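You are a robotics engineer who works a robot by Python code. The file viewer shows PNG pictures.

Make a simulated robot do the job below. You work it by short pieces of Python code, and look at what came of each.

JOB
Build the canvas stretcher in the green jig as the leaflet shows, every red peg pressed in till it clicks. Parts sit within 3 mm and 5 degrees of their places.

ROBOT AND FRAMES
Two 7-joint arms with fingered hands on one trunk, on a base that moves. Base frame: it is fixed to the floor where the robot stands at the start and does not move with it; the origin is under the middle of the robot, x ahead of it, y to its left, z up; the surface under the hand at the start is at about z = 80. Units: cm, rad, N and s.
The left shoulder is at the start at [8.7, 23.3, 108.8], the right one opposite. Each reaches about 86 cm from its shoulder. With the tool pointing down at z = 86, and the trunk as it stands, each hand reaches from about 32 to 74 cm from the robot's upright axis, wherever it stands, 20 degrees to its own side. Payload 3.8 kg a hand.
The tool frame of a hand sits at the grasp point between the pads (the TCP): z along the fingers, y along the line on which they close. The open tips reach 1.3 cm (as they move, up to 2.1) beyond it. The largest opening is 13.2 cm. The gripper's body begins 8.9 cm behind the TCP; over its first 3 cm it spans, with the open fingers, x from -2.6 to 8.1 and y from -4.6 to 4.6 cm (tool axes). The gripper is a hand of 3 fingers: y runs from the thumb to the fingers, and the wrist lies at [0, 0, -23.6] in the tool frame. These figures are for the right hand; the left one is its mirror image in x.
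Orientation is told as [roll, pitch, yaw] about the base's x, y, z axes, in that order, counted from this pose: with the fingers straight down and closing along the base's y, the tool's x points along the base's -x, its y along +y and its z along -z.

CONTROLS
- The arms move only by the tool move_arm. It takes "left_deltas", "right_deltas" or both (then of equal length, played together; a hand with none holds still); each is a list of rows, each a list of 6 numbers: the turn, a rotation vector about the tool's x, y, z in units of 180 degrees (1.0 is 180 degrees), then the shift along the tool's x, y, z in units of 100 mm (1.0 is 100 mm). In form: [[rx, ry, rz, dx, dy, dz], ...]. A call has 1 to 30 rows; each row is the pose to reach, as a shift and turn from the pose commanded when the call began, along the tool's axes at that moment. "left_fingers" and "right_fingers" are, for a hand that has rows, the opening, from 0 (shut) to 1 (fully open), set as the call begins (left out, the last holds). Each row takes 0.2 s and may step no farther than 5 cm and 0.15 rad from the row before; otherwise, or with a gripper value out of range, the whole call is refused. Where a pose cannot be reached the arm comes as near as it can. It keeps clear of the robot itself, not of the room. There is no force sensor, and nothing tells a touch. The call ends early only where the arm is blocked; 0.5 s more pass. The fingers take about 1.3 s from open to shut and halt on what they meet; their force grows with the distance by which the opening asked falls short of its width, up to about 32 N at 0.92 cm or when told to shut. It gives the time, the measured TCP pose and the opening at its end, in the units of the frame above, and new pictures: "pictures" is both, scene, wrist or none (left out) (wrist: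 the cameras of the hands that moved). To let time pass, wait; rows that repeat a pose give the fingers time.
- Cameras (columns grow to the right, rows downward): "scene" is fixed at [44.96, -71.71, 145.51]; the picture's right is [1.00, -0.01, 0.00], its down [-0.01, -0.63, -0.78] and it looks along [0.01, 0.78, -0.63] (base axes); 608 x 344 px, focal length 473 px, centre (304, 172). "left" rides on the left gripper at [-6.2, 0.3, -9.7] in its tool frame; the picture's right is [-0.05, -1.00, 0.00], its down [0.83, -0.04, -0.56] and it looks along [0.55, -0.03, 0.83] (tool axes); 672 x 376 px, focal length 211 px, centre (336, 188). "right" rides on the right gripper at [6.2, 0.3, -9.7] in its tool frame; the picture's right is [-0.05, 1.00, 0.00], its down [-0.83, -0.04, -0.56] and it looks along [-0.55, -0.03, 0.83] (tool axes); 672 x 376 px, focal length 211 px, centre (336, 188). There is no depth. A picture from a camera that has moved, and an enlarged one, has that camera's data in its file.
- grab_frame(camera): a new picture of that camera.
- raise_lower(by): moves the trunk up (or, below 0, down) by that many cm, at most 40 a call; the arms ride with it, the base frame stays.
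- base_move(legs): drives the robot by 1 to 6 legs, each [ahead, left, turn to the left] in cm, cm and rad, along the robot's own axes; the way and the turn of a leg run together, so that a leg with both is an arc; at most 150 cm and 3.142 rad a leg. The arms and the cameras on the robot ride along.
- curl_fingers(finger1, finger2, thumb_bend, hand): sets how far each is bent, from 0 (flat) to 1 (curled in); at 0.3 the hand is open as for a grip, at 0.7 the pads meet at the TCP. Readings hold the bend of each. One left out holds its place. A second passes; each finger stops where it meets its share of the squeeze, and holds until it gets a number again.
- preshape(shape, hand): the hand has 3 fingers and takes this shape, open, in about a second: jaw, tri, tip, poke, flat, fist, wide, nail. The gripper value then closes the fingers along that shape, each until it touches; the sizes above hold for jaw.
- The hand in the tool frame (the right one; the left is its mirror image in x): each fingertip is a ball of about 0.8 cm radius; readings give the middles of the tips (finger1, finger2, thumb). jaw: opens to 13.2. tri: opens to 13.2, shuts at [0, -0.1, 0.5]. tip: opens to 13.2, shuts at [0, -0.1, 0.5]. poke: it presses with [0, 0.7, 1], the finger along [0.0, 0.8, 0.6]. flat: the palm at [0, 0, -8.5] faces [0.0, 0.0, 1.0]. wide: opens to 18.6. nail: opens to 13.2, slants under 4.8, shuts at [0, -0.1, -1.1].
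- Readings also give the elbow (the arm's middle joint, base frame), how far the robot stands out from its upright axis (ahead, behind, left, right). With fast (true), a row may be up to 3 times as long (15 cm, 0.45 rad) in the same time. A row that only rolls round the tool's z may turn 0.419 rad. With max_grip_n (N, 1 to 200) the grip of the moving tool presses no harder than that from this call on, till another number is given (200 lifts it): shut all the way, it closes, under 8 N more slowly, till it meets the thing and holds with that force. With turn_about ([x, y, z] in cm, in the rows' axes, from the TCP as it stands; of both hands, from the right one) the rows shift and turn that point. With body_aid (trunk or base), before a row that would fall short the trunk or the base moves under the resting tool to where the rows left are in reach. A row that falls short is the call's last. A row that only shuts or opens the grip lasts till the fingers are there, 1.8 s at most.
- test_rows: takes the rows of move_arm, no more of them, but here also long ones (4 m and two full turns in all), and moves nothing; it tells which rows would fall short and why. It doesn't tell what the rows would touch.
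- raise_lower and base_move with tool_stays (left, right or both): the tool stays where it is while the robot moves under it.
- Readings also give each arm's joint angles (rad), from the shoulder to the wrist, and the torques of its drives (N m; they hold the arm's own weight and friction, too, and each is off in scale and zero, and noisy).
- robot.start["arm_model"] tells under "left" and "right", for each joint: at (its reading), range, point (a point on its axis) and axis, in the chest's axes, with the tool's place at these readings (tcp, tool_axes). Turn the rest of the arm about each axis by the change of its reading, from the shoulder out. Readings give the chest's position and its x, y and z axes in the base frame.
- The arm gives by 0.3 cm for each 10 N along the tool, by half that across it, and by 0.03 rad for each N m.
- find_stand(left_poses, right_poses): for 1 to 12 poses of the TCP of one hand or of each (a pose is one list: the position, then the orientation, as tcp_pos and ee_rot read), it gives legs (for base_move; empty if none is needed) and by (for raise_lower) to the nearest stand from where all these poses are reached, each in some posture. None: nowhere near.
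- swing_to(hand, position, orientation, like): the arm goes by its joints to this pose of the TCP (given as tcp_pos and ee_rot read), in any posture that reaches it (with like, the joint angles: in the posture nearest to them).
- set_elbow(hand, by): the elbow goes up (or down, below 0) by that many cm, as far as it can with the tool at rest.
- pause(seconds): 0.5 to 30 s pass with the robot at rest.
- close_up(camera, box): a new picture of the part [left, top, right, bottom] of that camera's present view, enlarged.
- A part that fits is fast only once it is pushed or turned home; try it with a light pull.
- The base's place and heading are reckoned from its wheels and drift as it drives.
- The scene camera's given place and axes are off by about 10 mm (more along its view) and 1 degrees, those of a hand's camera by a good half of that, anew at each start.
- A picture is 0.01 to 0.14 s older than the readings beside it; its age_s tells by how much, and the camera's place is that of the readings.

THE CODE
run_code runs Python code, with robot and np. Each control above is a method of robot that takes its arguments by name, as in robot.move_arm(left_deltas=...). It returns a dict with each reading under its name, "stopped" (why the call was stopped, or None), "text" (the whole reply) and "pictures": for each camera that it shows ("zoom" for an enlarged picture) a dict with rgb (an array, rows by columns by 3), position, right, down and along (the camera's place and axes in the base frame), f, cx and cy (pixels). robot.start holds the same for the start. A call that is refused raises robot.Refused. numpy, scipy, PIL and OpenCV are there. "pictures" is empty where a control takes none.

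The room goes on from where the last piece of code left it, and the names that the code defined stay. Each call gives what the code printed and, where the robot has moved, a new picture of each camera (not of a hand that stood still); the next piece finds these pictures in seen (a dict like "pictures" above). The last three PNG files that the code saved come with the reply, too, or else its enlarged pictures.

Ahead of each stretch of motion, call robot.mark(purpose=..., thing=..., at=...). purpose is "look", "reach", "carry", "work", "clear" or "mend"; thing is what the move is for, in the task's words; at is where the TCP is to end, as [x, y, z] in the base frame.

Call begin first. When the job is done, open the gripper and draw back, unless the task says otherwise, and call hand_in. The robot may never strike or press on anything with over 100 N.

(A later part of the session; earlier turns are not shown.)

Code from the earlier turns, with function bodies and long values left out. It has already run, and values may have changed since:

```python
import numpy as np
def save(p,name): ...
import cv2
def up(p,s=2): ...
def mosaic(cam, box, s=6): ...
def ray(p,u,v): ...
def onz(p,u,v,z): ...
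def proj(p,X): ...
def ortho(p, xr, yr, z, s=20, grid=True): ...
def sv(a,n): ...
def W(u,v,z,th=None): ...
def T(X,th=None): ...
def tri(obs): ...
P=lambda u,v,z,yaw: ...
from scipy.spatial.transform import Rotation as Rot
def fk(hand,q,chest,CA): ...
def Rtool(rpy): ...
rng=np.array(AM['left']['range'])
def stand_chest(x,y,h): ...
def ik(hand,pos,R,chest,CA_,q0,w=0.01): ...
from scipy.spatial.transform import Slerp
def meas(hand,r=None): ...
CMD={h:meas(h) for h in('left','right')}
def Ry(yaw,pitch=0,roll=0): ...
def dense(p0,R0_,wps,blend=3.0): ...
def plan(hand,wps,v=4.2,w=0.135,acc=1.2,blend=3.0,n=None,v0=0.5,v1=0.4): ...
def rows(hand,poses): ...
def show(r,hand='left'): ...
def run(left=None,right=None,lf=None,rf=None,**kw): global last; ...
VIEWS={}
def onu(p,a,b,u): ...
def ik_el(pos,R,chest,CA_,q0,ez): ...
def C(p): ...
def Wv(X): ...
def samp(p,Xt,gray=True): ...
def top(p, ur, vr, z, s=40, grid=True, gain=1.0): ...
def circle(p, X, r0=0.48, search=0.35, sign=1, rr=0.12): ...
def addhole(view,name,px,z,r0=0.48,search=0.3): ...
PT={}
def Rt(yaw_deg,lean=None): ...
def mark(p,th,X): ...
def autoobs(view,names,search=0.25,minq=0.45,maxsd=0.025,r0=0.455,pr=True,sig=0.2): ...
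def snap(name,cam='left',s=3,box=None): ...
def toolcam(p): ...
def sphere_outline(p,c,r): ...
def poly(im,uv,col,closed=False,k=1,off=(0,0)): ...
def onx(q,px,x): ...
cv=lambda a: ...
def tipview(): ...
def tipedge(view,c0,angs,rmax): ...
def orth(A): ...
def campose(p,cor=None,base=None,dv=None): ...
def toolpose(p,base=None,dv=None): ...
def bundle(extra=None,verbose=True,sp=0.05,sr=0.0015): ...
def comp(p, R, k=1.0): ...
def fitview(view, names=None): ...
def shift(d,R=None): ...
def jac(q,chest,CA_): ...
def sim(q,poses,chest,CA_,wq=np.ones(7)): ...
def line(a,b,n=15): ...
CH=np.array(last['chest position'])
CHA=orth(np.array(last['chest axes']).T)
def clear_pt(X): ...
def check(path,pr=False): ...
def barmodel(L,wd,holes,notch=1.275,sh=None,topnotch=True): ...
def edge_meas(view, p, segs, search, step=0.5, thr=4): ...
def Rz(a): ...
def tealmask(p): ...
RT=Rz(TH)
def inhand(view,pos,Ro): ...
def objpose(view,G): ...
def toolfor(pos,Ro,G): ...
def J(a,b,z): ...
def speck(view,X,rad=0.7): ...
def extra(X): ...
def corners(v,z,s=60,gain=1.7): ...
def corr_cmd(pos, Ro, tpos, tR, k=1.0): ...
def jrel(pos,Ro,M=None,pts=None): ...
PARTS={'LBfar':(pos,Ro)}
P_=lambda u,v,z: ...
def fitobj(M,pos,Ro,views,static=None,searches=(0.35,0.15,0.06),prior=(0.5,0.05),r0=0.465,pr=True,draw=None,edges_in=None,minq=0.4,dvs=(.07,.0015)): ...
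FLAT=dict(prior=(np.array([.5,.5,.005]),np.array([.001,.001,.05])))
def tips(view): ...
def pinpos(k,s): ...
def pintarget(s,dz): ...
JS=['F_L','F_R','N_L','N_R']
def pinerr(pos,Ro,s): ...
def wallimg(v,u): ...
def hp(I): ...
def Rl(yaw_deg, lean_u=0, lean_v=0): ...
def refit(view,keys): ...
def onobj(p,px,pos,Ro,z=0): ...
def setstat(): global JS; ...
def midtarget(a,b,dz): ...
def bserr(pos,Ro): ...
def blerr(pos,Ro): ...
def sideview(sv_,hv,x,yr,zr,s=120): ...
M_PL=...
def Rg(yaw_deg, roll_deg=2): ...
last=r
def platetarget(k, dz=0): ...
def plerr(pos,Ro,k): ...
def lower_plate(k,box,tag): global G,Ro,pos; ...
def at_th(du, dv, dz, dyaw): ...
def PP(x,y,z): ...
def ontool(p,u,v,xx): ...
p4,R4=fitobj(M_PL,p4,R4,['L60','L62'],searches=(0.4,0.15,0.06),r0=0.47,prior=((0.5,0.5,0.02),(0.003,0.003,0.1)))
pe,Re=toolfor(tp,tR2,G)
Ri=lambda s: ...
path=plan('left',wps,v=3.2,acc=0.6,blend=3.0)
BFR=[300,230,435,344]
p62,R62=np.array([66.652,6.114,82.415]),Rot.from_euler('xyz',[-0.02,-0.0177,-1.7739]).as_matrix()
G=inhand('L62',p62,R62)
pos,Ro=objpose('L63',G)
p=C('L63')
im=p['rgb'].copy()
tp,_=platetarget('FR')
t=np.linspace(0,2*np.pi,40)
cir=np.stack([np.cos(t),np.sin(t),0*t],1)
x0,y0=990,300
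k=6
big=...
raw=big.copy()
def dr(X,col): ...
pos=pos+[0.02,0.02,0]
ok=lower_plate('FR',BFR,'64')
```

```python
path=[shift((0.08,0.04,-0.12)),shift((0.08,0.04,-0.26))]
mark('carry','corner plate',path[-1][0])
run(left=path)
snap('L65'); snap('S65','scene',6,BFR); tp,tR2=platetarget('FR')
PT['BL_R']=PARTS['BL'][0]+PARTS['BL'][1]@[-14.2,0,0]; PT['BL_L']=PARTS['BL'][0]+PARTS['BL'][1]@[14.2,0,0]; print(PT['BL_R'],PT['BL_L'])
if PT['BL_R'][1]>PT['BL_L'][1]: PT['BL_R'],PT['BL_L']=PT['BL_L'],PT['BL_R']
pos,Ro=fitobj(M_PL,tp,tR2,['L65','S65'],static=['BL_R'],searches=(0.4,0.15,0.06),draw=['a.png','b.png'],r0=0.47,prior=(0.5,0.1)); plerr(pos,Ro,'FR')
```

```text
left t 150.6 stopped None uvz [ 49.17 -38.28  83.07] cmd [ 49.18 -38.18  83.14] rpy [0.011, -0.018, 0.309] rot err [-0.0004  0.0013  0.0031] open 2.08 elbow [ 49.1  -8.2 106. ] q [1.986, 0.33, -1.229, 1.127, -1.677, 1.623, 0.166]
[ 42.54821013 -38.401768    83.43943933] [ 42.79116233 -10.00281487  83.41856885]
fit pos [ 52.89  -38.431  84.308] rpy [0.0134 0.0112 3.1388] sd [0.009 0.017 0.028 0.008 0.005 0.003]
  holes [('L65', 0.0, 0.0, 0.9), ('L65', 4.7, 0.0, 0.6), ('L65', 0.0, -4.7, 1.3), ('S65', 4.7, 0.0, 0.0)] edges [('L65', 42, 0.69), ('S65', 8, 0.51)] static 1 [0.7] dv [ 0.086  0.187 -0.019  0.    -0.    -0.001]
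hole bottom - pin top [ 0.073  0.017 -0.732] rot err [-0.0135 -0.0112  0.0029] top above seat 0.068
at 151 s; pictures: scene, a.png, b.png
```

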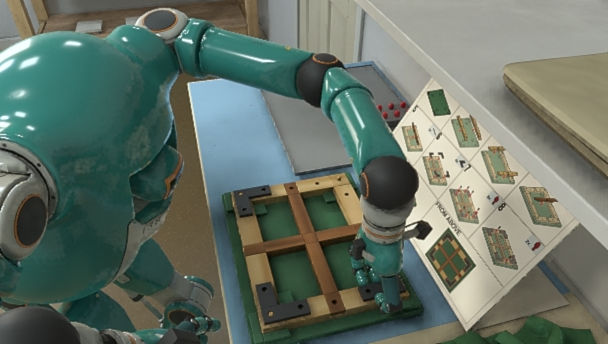

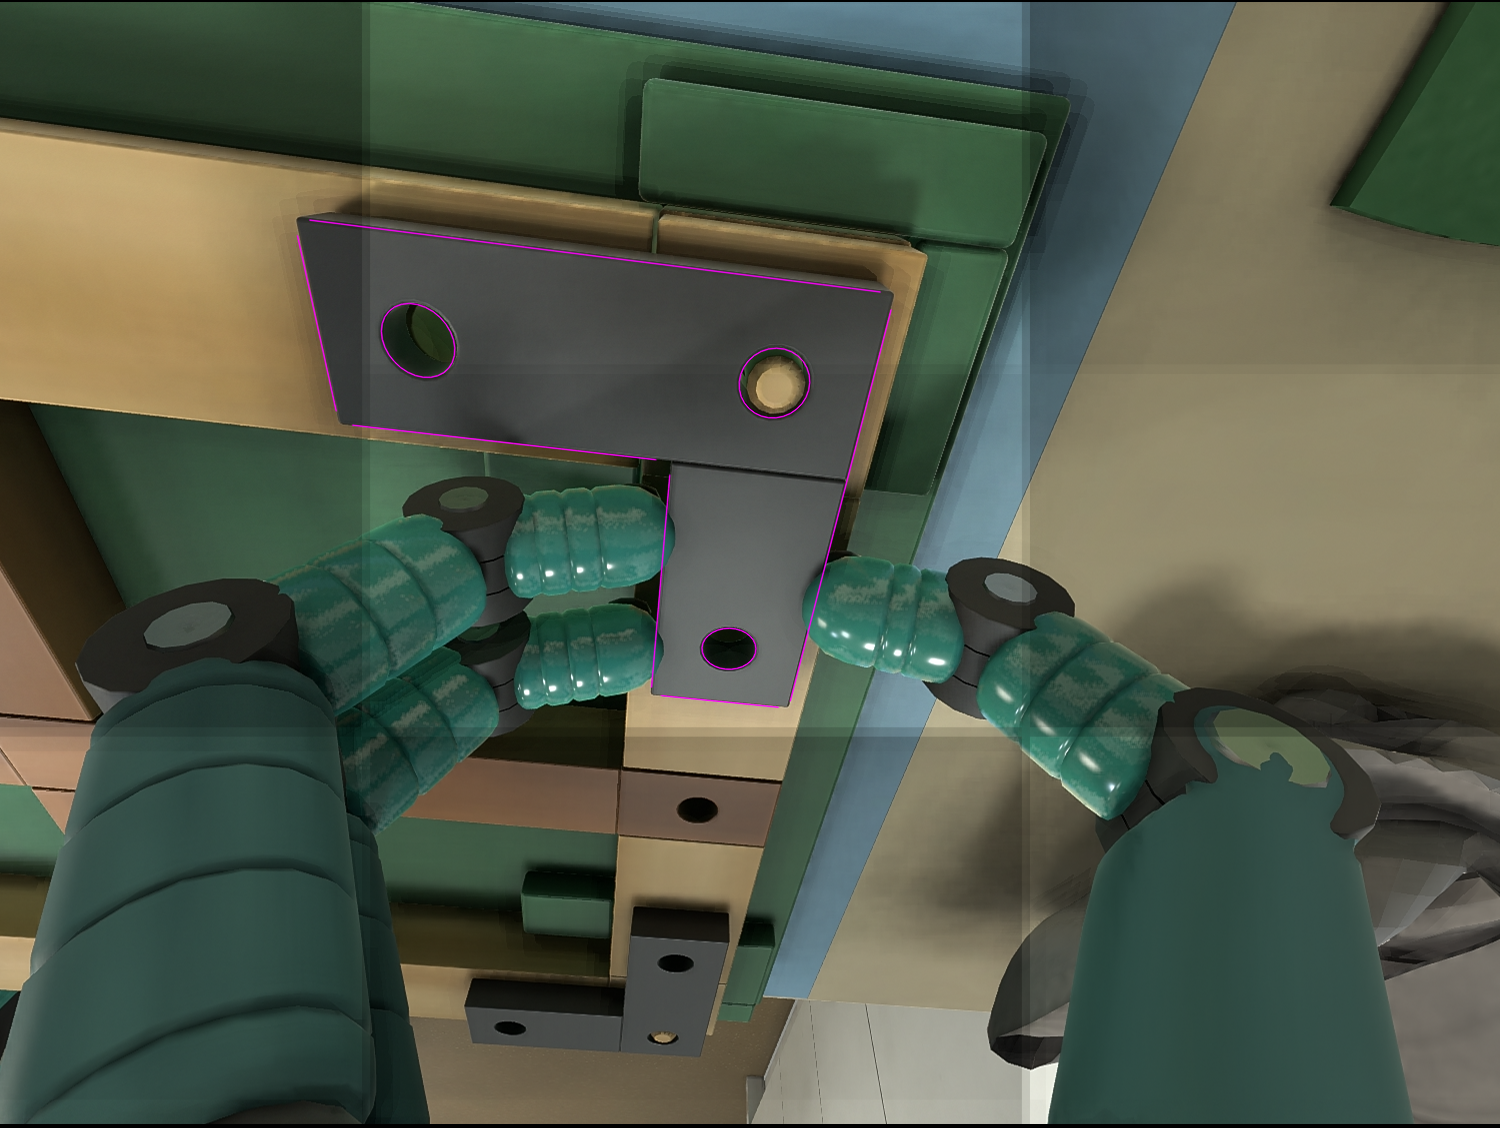

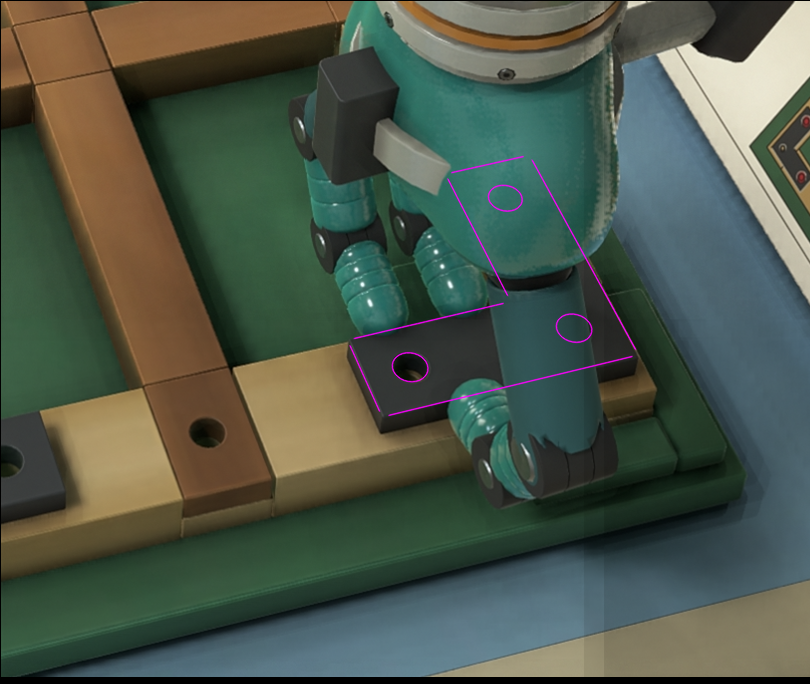

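```python
p0,R0=CMD['left']; yw4=90+np.degrees(np.arctan2(R4[1,0],R4[0,0])); Re=Rg(yw4,2)
q=p4+R4@[0,-2.65,0]; pe=W(q[0],q[1],82.2)
sl=Slerp([0,1],Rot.from_matrix([R0,Re])); Ri=lambda s:sl(s).as_matrix()
wps=[(p0+[0,0,3.2],Ri(0)),(W(50,-20,87.5),Ri(0.35)),(W(54,-1.5,87.2),Ri(0.85)),(pe+W(-2.0,0,2.8),Ri(1)),(pe,Re)]
path=[(p0-[0,0,0.08],R0),(p0-[0,0,0.08],R0)]+plan('left',wps,v=4.4,acc=1.1,blend=3.0); check(path)
mark('clear','corner plate',p0+[0,0,3])
run(left=path[:5],lf=3.7/13.2,max_grip_n=200) if False else None
mark('reach','corner plate',pe)
run(left=path,lf=3.7/13.2,max_grip_n=200)
snap('L66'); snap('S66','scene',6,BFR)
PARTS['PFR']=fitobj(M_PL,*platetarget('FR'),['S66'],searches=(0.3,0.15,0.06),draw=['b.png'],r0=0.47,**FLAT); plerr(*PARTS['PFR'],'FR')
p4,R4=fitobj(M_PL,p4,R4,['L66'],searches=(0.4,0.15,0.06),r0=0.47,prior=((0.5,0.5,0.02),(0.003,0.003,0.1)),draw=['a.png'])
t,R=toolpose(VIEWS['L66'])
for x in VIEWS['L66']['tips']: print('tip in plate',(R4.T@(T(t+R@x)-p4)).round(2))
print('tcp in plate',(R4.T@(T(t)-p4)).round(2))
```

```text
check 21 {'shelf': 6.6, 'bracket': 9.4, 'leaflet': 1.3, 'wall': 5.7, 'joint': 0.29, 'err': 0} end elbow [ 53.1  23.7 106.9] [ 1.58  1.33 -1.07  1.39 -1.54  1.56  0.86]
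left t 156.2 stopped None uvz [73.07  2.18 81.96] cmd [73.08  2.24 82.2 ] rpy [0.037, -0.003, 1.784] rot err [0.0025 0.0027 0.0001] open 3.81 elbow [ 53.1  23.5 106.9] q [1.573, 1.316, -1.065, 1.382, -1.548, 1.555, 0.862]
fit pos [ 52.893 -38.436  84.24 ] rpy [-0.0001 -0.      3.1358] sd [0.006 0.007 0.005 0.001 0.001 0.001]
  holes [('S66', 0.0, 0.0, 1.3), ('S66', 4.7, 0.0, 0.8), ('S66', 0.0, -4.7, 0.7)] edges [('S66', 46, 0.15)] static 0 [] dv []
hole bottom - pin top [ 0.067  0.023 -0.8  ] rot err [ 0.0001  0.     -0.    ] top above seat -0.0
fit pos [73.213  4.813 81.532] rpy [ 0.0006 -0.     -0.0361] sd [0.07  0.07  0.019 0.003 0.003 0.002]
  holes [('L66', 0.0, 0.0, 0.6), ('L66', 4.7, 0.0, 0.3), ('L66', 0.0, -4.7, 0.8)] edges [('L66', 45, 0.46)] static 0 [] dv [-0.001  0.001  0.03  -0.     0.     0.   ]
tip in plate [-2.68 -1.41  1.67]
tip in plate [-2.77 -3.83  1.58]
tip in plate [ 2.73 -2.57  1.54]
tcp in plate [-0.05 -2.64  0.46]
at 156 s; pictures: scene, left, b.png, a.png
```

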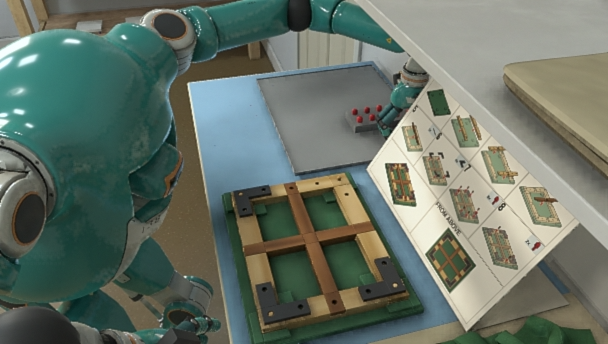

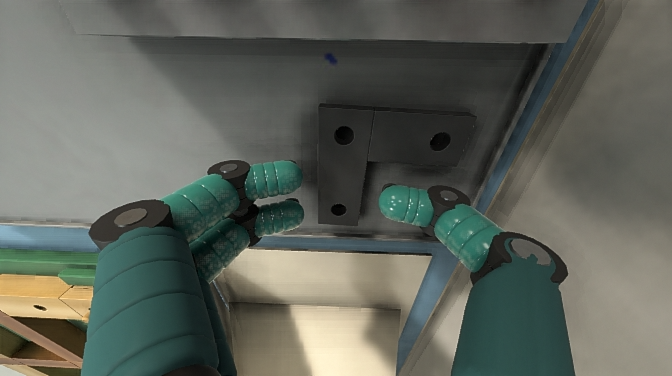

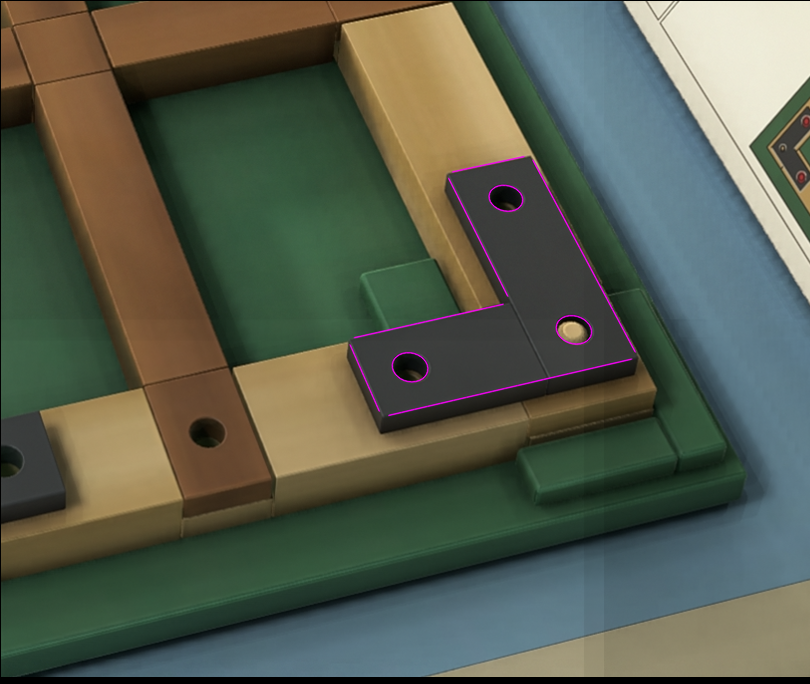

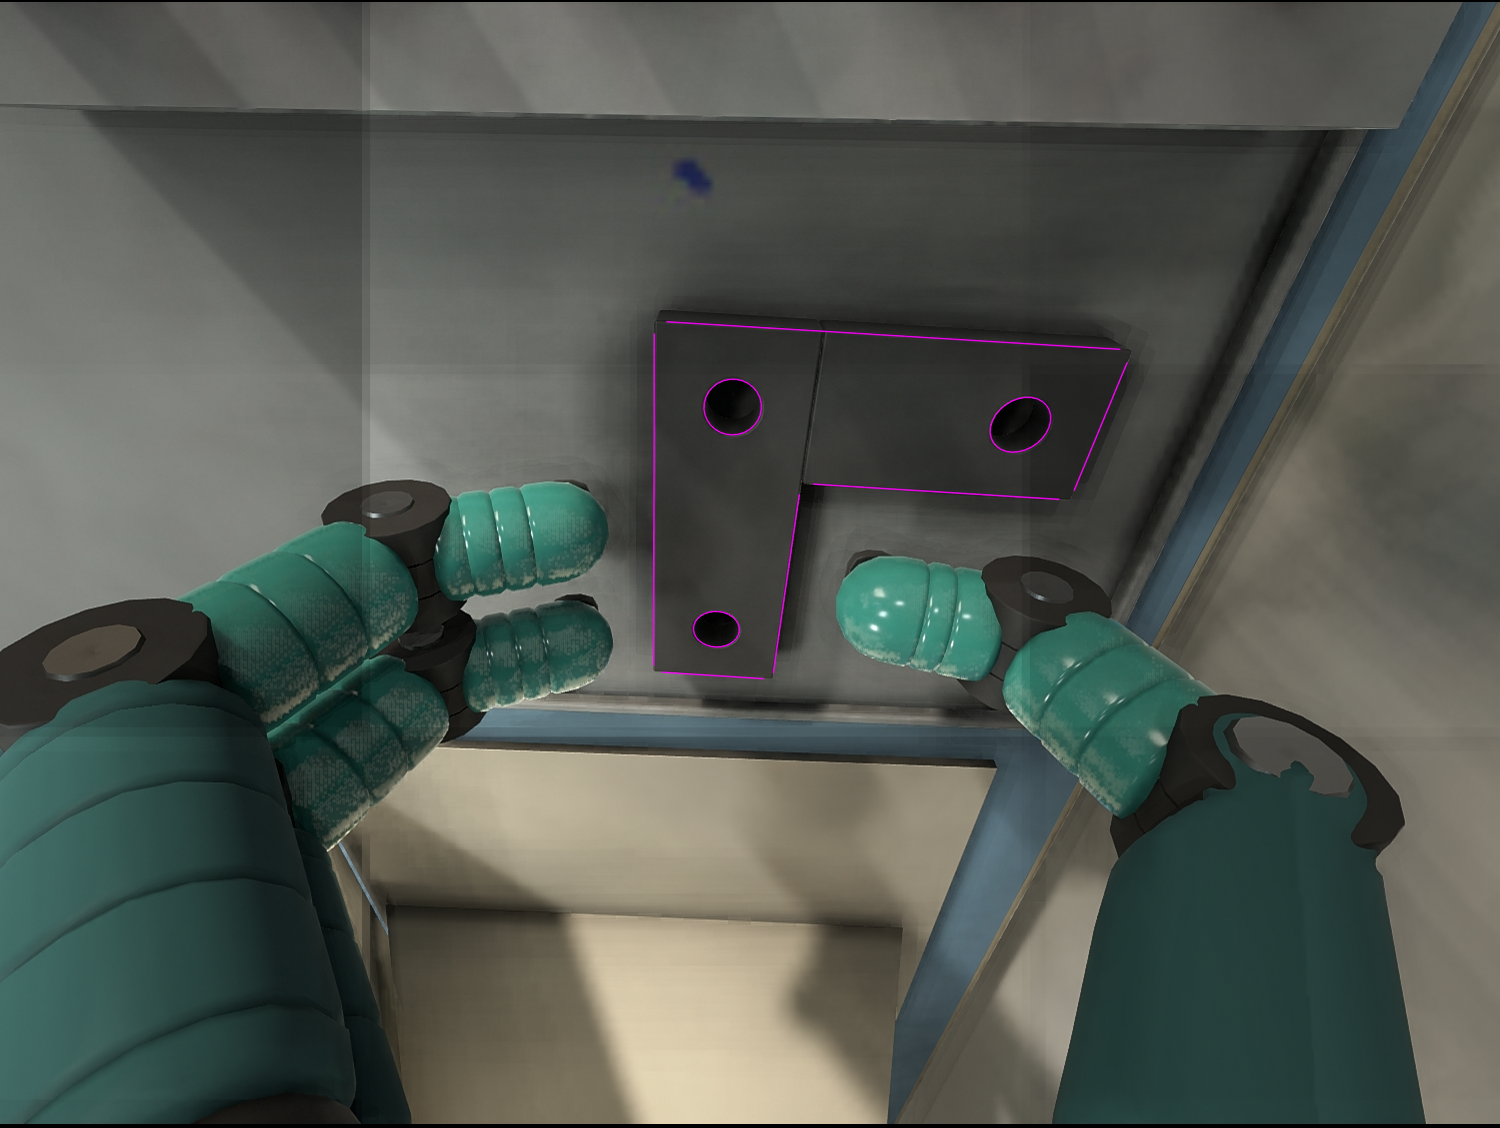

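```python
pS=C('S63'); t,R=toolpose(VIEWS['L63'])
print(proj(pS,t+R@[-6.2,0.3,-9.7]))
snap('S67','scene',4,[340,40,470,200]); save(VIEWS['S67'],'b.png')
# the fitting seen in S63 (yaw 3) and S56 (yaw 103), S60 (yaw 82)
def tri_tool(obs):
    A=np.zeros((3,3));b=np.zeros(3)
    for sv_,lv,u,v in obs:
        o,d=ray(C(sv_),u,v); t,R=toolpose(VIEWS[lv]); o=R.T@(o-t); d=R.T@d; M=np.eye(3)-np.outer(d,d);A+=M;b+=M@o
    return np.linalg.solve(A,b)
print(tri_tool([('S63','L63',360,75),('S56','L56',733,135)]))
for yy in(-2,0,2):
    o,d=ray(pS,360,75); o=R.T@(o-t); d=R.T@d; print((o+d*(yy-o[1])/d[1]).round(1))
```

```text
[697.88186649  33.25361102]
[  0.06163143   2.66867163 -12.65423932]
[  4.4  -2.  -14.6]
[  3.3   0.  -12. ]
[ 2.3  2.  -9.5]
at 156 s; pictures: b.png
```

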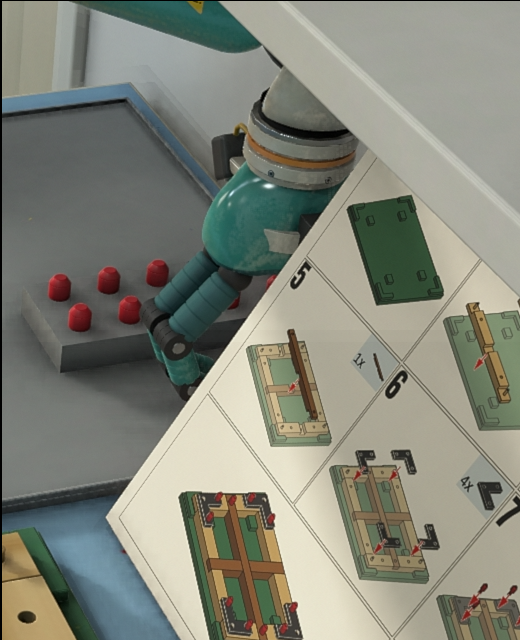

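```python
def check(path,pr=False):
    res=sim(last['left_joint angles'],path,CH,CHA); worst={}
    for (p,R),(q,el,e) in zip(path,res):
        wr=p-23.6*R[:,2]; pts=[(el,4.6),(wr,3.7),((el+wr)/2,4.2),(el*.25+wr*.75,3.8),(p-12*R[:,2],4.6),(p-12*R[:,2]-6.5*R[:,0],2.0),(p-12.5*R[:,2]+3.8*R[:,0],1.8),(p-4*R[:,2]-6*R[:,1],1.3),(p-4*R[:,2]+6*R[:,1],2.0)]
        for X,r_ in pts:
            for k,d in clear_pt(T(X)).items(): worst[k]=min(worst.get(k,99),round(float(d-r_),1))
        worst['joint']=min(worst.get('joint',9),round(float(np.minimum(q-rng[:,0],rng[:,1]-q).min()),2)); worst['err']=max(worst.get('err',0),round(float(e),2))
        if pr: print(T(p).round(1),q.round(2),T(el).round(1))
    print('check',len(path),worst,'end elbow',T(res[-1][1]).round(1),res[-1][0].round(2)); return worst
path=[shift((0,0,-0.6)),shift((0,0,-1.4)),shift((0,0,-1.85)),shift((0,0,-2.0))]
mark('reach','corner plate',path[-1][0])
run(left=path)
z=T(meas('left')[0])[2]
if z<80.45:
    run(left=[CMD['left']],lf=0,max_grip_n=6); print(last['left_fingertips'])
    if last['left_opening']>2.45: run(left=[CMD['left']]); print(last['left_fingertips'])
    path=[shift((0,0,0.15)),shift((0,0,0.6)),shift((0,0.1,1.2))]
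    mark('carry','corner plate',path[-1][0]); run(left=path)
snap('L68'); sv(np.ascontiguousarray(VIEWS['L68']['rgb'][:,100:1900]),'c.png')
pos,Ro=fitobj(M_PL,p4+[0,0.1,0.85],R4,['L68'],searches=(0.45,0.3,0.15,0.06),draw=['a.png'],r0=0.47,prior=(0.5,0.1))
print(last['left_fingertips'])
```

```text
left t 157.2 stopped None uvz [73.11  2.24 80.4 ] cmd [73.08  2.24 80.2 ] rpy [0.032, -0.001, 1.785] rot err [ 0.0016 -0.0026  0.0011] open 3.84 elbow [ 53.4  23.3 105.9] q [1.546, 1.304, -1.07, 1.375, -1.566, 1.52, 0.86]
left t 157.9 stopped None uvz [73.26  2.07 80.29] cmd [73.08  2.24 80.2 ] rpy [0.029, -0.001, 1.783] rot err [ 0.0022 -0.0056 -0.0009] open 2.74 elbow [ 53.4  23.3 105.9] q [1.546, 1.304, -1.07, 1.377, -1.566, 1.518, 0.86]
[[-1.22, 1.97, -1.13], [1.13, 1.94, -0.96], [-0.02, -2.34, -1.17]]
left t 158.6 stopped None uvz [73.1   2.07 80.22] cmd [73.08  2.24 80.2 ] rpy [0.031, -0.001, 1.782] rot err [ 0.0018 -0.0036 -0.0019] open 2.19 elbow [ 53.4  23.3 105.9] q [1.546, 1.304, -1.07, 1.375, -1.566, 1.518, 0.86]
[[-1.26, 1.76, -1.15], [1.26, 1.66, -1.09], [-0.04, -2.29, -1.29]]
left t 159.6 stopped None uvz [73.11  2.33 81.25] cmd [73.08  2.34 81.4 ] rpy [0.035, -0.001, 1.782] rot err [ 0.001   0.0003 -0.0019] open 1.97 elbow [ 53.   23.5 106.3] q [1.559, 1.314, -1.063, 1.382, -1.555, 1.541, 0.862]
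fit pos [73.556  5.024 82.302] rpy [-0.0154  0.0717 -0.0282] sd [0.07  0.07  0.078 0.006 0.007 0.003]
  holes [('L68', 0.0, 0.0, 0.8), ('L68', 4.7, 0.0, 0.4)] edges [('L68', 36, 0.36)] static 0 [] dv [-0.006 -0.004  0.002  0.    -0.     0.   ]
[[-1.18, 1.69, -1.03], [1.26, 1.66, -1.09], [-0.05, -2.21, -1.23]]
at 160 s; pictures: scene, left, c.png, a.png
```

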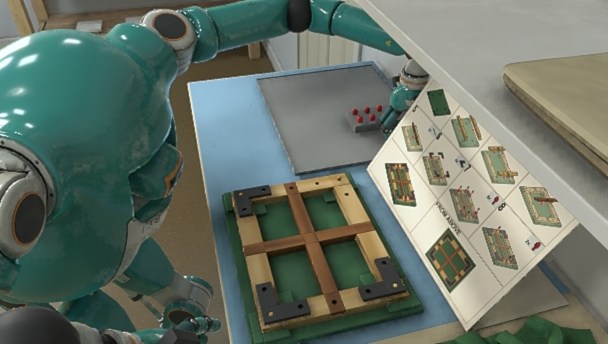

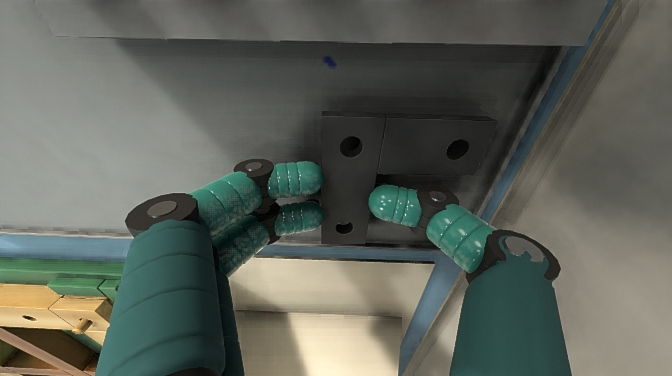

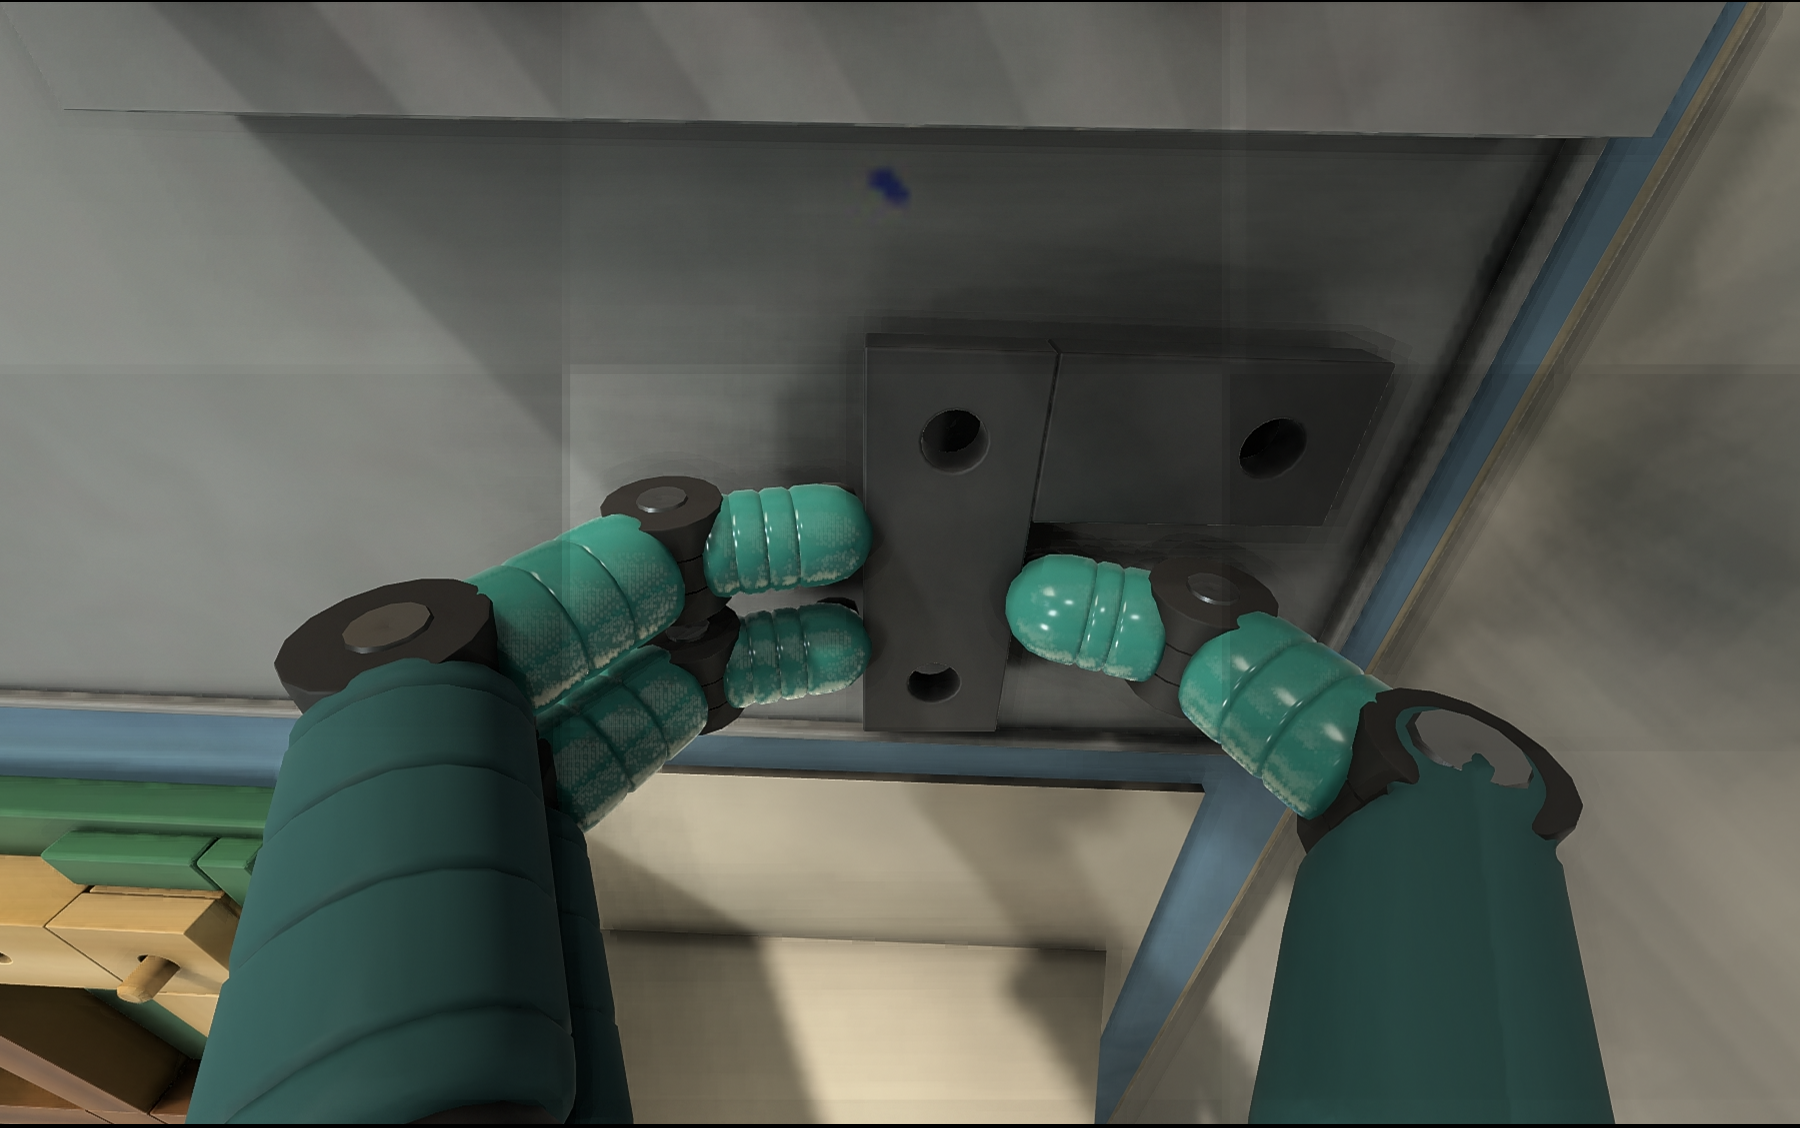

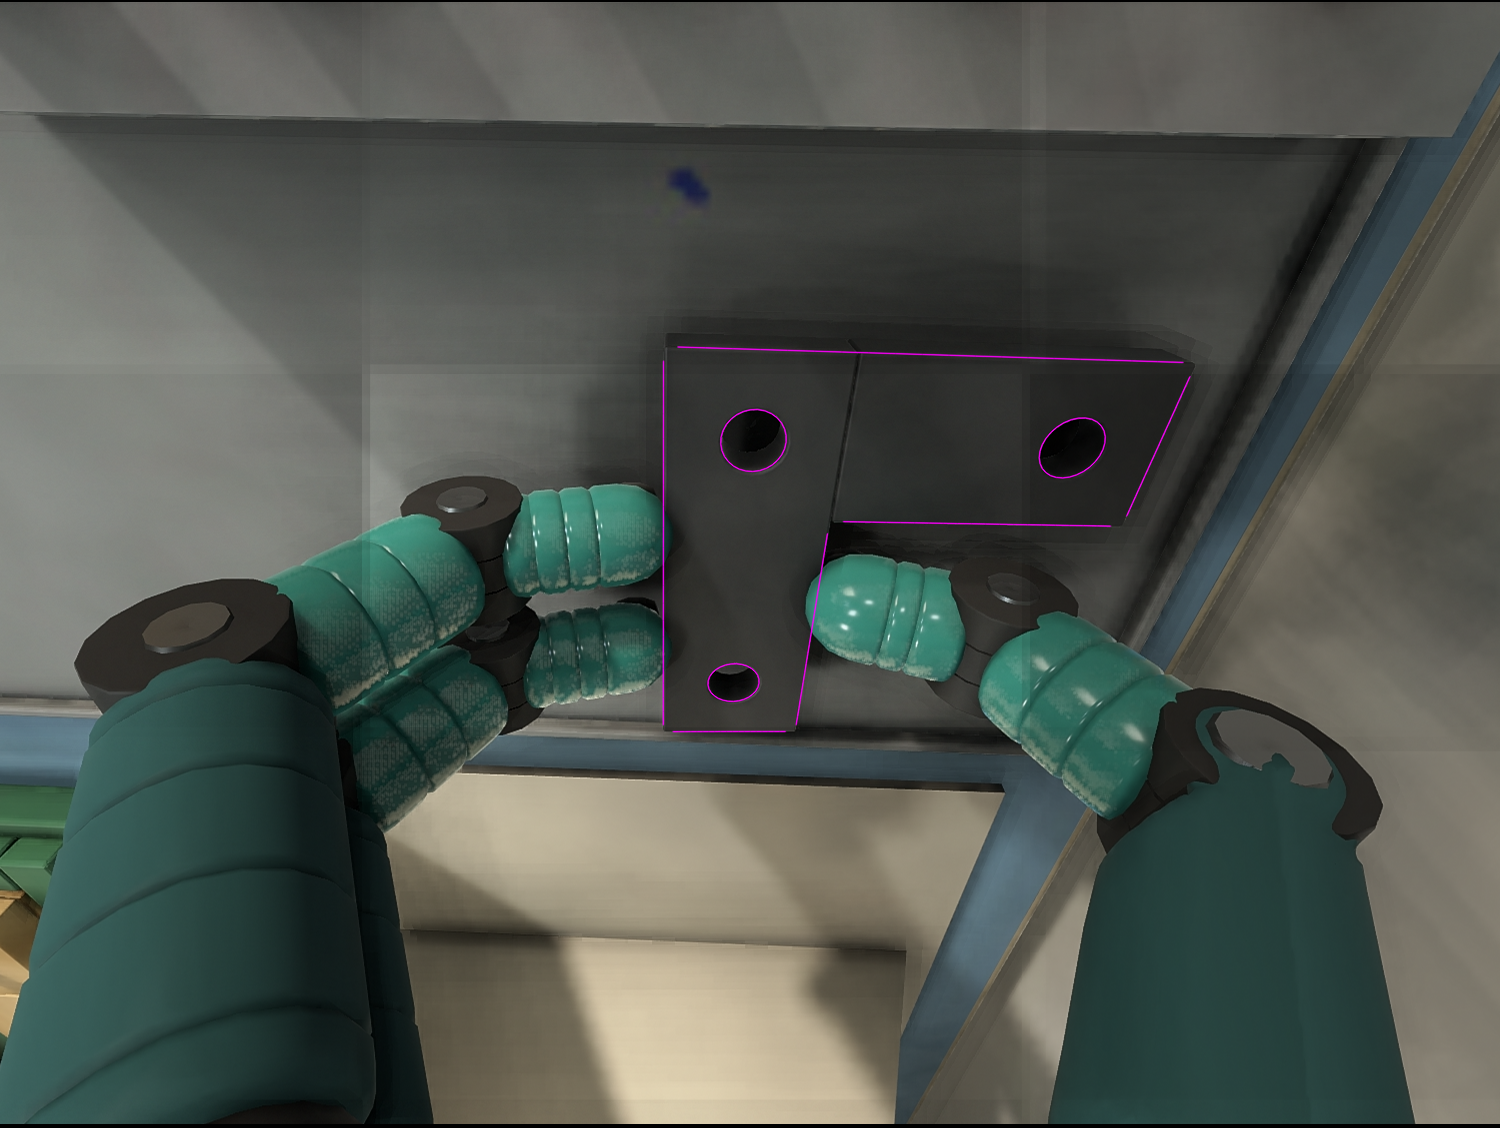

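```python
G=inhand('L68',pos,Ro)
tp,tR2=platetarget('FL',1.75); pe,Re=toolfor(tp,tR2,G); print(tp,T(pe),Rot.from_matrix(RT.T@Re@Rt(0).T@RT).as_euler('xyz',degrees=True))
p0,R0=CMD['left']; sl=Slerp([0,1],Rot.from_matrix([R0,Re])); Ri=lambda s:sl(s).as_matrix()
wps=[(W(72.3,2.6,84.5),Ri(0.0)),(W(57.5,1.5,87),Ri(0.3)),(pe+W(0.3,1.0,2.0),Ri(0.97)),(pe,Re)]
path=plan('left',wps,v=3.2,acc=0.6,blend=3.0); w=check(path)
assert w['leaflet']>1.0
mark('carry','corner plate',pe)
run(left=path)
BFL=[270,140,380,240]
snap('L69'); snap('S69','scene',6,BFL)
pos,Ro=fitobj(M_PL,*objpose('L69',G),['L69','S69'],static=['BL_L','BL_R'],searches=(0.4,0.15,0.06),draw=['a.png','b.png'],r0=0.47,prior=(0.5,0.1)); plerr(pos,Ro,'FL')
G=inhand('L69',pos,Ro)
```

```text
[ 53.01217343 -10.05915554  85.99      ] [50.32903533 -9.73237809 84.87348311] [-2.09160579 -0.98225148 -1.1633238 ]
check 18 {'shelf': 6.2, 'bracket': 9.3, 'leaflet': 1.4, 'wall': 3.5, 'joint': 0.3, 'err': 0} end elbow [ 54.2  20.7 106.6] [ 1.63  1.23 -1.01  2.21 -1.58  1.6   0.22]
left t 163.7 stopped None uvz [50.4  -9.86 84.93] cmd [50.33 -9.73 84.87] rpy [-0.034, -0.022, 0.23] rot err [ 0.0035 -0.0042  0.0004] open 1.97 elbow [ 54.1  20.8 106.8] q [1.651, 1.234, -1.035, 2.203, -1.581, 1.592, 0.222]
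fit pos [ 53.147 -10.017  86.091] rpy [ 0.02    0.0003 -1.5831] sd [0.009 0.017 0.027 0.005 0.005 0.002]
  holes [('L69', 0.0, 0.0, 0.9), ('S69', 4.7, 0.0, 0.6), ('S69', 0.0, -4.7, 0.5)] edges [('L69', 42, 0.23), ('S69', 26, 0.37)] static 1 [0.6] dv [ 0.017  0.159 -0.08   0.    -0.    -0.   ]
hole bottom - pin top [0.15  0.042 1.051] rot err [ 0.0001 -0.02   -0.0024] top above seat 1.851
at 164 s; pictures: scene, left, a.png, b.png
```

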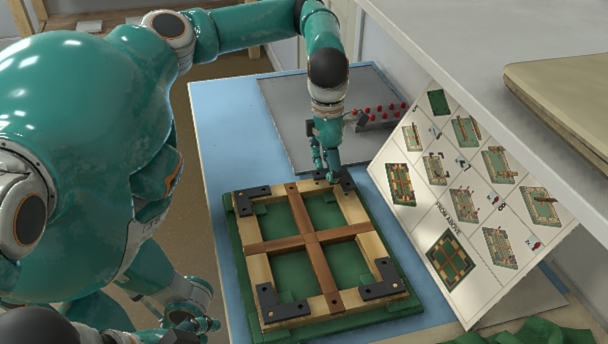

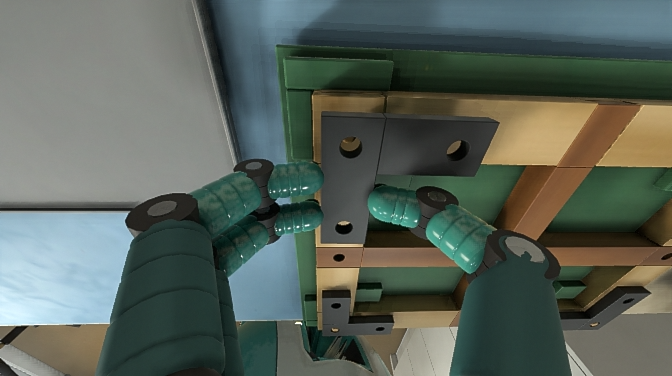

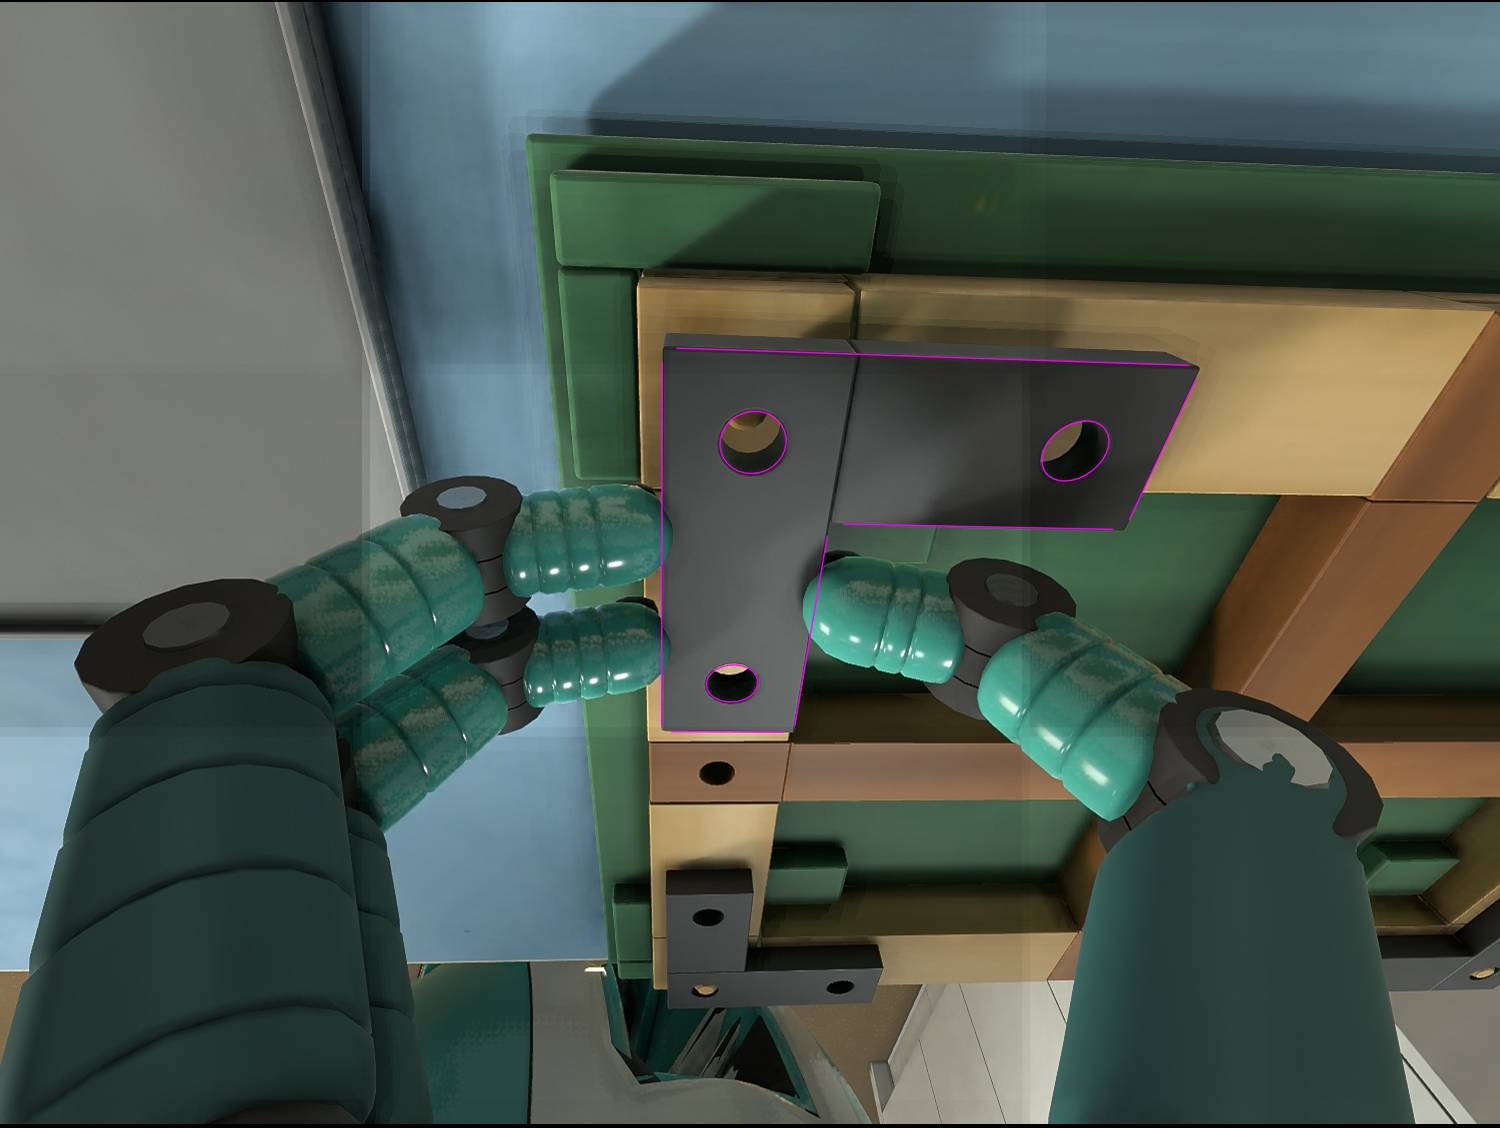

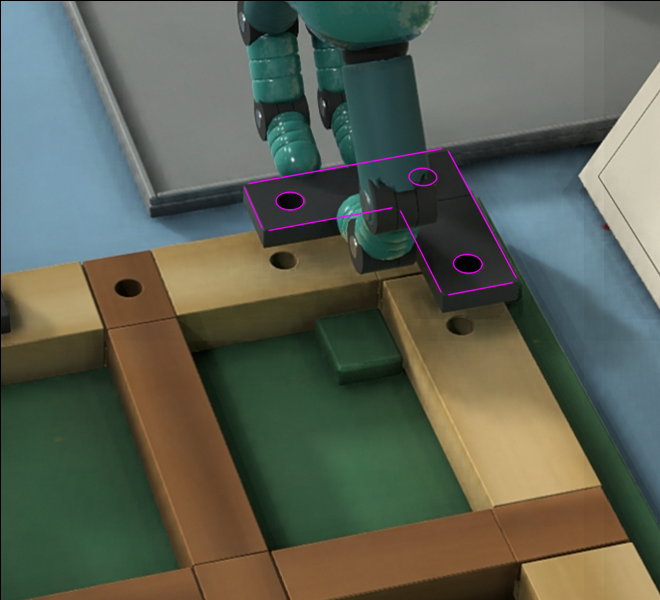

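```python
tp,tR2=platetarget('FL',0.8+0.3)
tgt=corr_cmd(pos,Ro,tp,tR2)
mark('carry','corner plate',tgt[0]-[0,0,1.1])
run(left=[(tgt[0]+[0,0,0.35],tgt[1]),tgt])
snap('L70'); snap('S70','scene',6,BFL)
pos,Ro=fitobj(M_PL,*objpose('L70',G),['L70','S70'],static=['BL_L','BL_R'],searches=(0.4,0.15,0.06),draw=['a.png','b.png'],r0=0.47,prior=(0.5,0.1)); plerr(pos,Ro,'FL')
G=inhand('L70',pos,Ro)
ok=lower_plate('FL',BFL,'71'); print(ok)
sv(np.ascontiguousarray(VIEWS['L71b' if ok else 'L71']['rgb'][:,100:1900]),'a.png')
```

```text
left t 164.4 stopped None uvz [50.17 -9.86 84.11] cmd [50.17 -9.78 84.18] rpy [-0.035, 0.002, 0.231] rot err [ 0.0021 -0.0004 -0.0011] open 1.97 elbow [ 53.9  20.5 106.4] q [1.634, 1.229, -1.038, 2.192, -1.578, 1.581, 0.211]
fit pos [ 52.91  -10.033  85.278] rpy [-0.0103 -0.0021 -1.581 ] sd [0.009 0.017 0.025 0.005 0.005 0.002]
  holes [('L70', 0.0, 0.0, 1.0), ('S70', 4.7, 0.0, 0.4), ('S70', 0.0, -4.7, 0.4)] edges [('L70', 41, 0.23), ('S70', 26, 0.25)] static 1 [0.4] dv [-0.01   0.136  0.004 -0.     0.    -0.   ]
hole bottom - pin top [-0.11   0.024  0.238] rot err [-0.002   0.0104 -0.0003] top above seat 1.038
left t 165.5 stopped None uvz [50.38 -9.83 83.42] cmd [50.28 -9.81 83.54] rpy [-0.035, 0.002, 0.231] rot err [ 0.0021 -0.0004 -0.0014] open 1.97 elbow [ 54.2  20.6 106.2] q [1.621, 1.223, -1.047, 2.185, -1.595, 1.571, 0.204]
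fit pos [ 53.093 -10.121  84.592] rpy [-0.0072 -0.0084 -1.5837] sd [0.019 0.048 0.046 0.004 0.004 0.002]
  holes [('L71', 0.0, 0.0, 1.0), ('L71', 4.7, 0.0, 1.0), ('L71', 0.0, -4.7, 0.6), ('S71', 4.7, 0.0, 0.1), ('S71', 0.0, -4.7, 0.3)] edges [('L71', 42, 0.55), ('S71', 25, 0.24)] static 0 [] dv [ 0.009  0.024  0.036 -0.     0.     0.   ]
hole bottom - pin top [ 0.075 -0.069 -0.448] rot err [-0.0084  0.0073 -0.0031] top above seat 0.352
left t 166.2 stopped None uvz [50.36 -9.91 83.1 ] cmd [50.23 -9.77 83.19] rpy [-0.035, 0.004, 0.239] rot err [0.0017 0.0016 0.0034] open 1.97 elbow [ 54.2  20.6 105.8] q [1.616, 1.22, -1.051, 2.185, -1.604, 1.567, 0.215]
fit pos [ 53.09  -10.138  84.321] rpy [-0.004 -0.008 -1.574] sd [0.019 0.048 0.047 0.004 0.004 0.002]
  holes [('L71b', 0.0, 0.0, 0.7), ('L71b', 4.7, 0.0, 1.0), ('L71b', 0.0, -4.7, 0.4), ('S71b', 4.7, 0.0, 0.1), ('S71b', 0.0, -4.7, 0.4)] edges [('L71b', 42, 0.41), ('S71b', 26, 0.39)] static 0 [] dv [ 0.015  0.059  0.079 -0.     0.     0.   ]
hole bottom - pin top [ 0.074 -0.086 -0.719] rot err [-0.008   0.0041  0.0066] top above seat 0.081
True
at 166 s; pictures: scene, left, b.png, a.png
```

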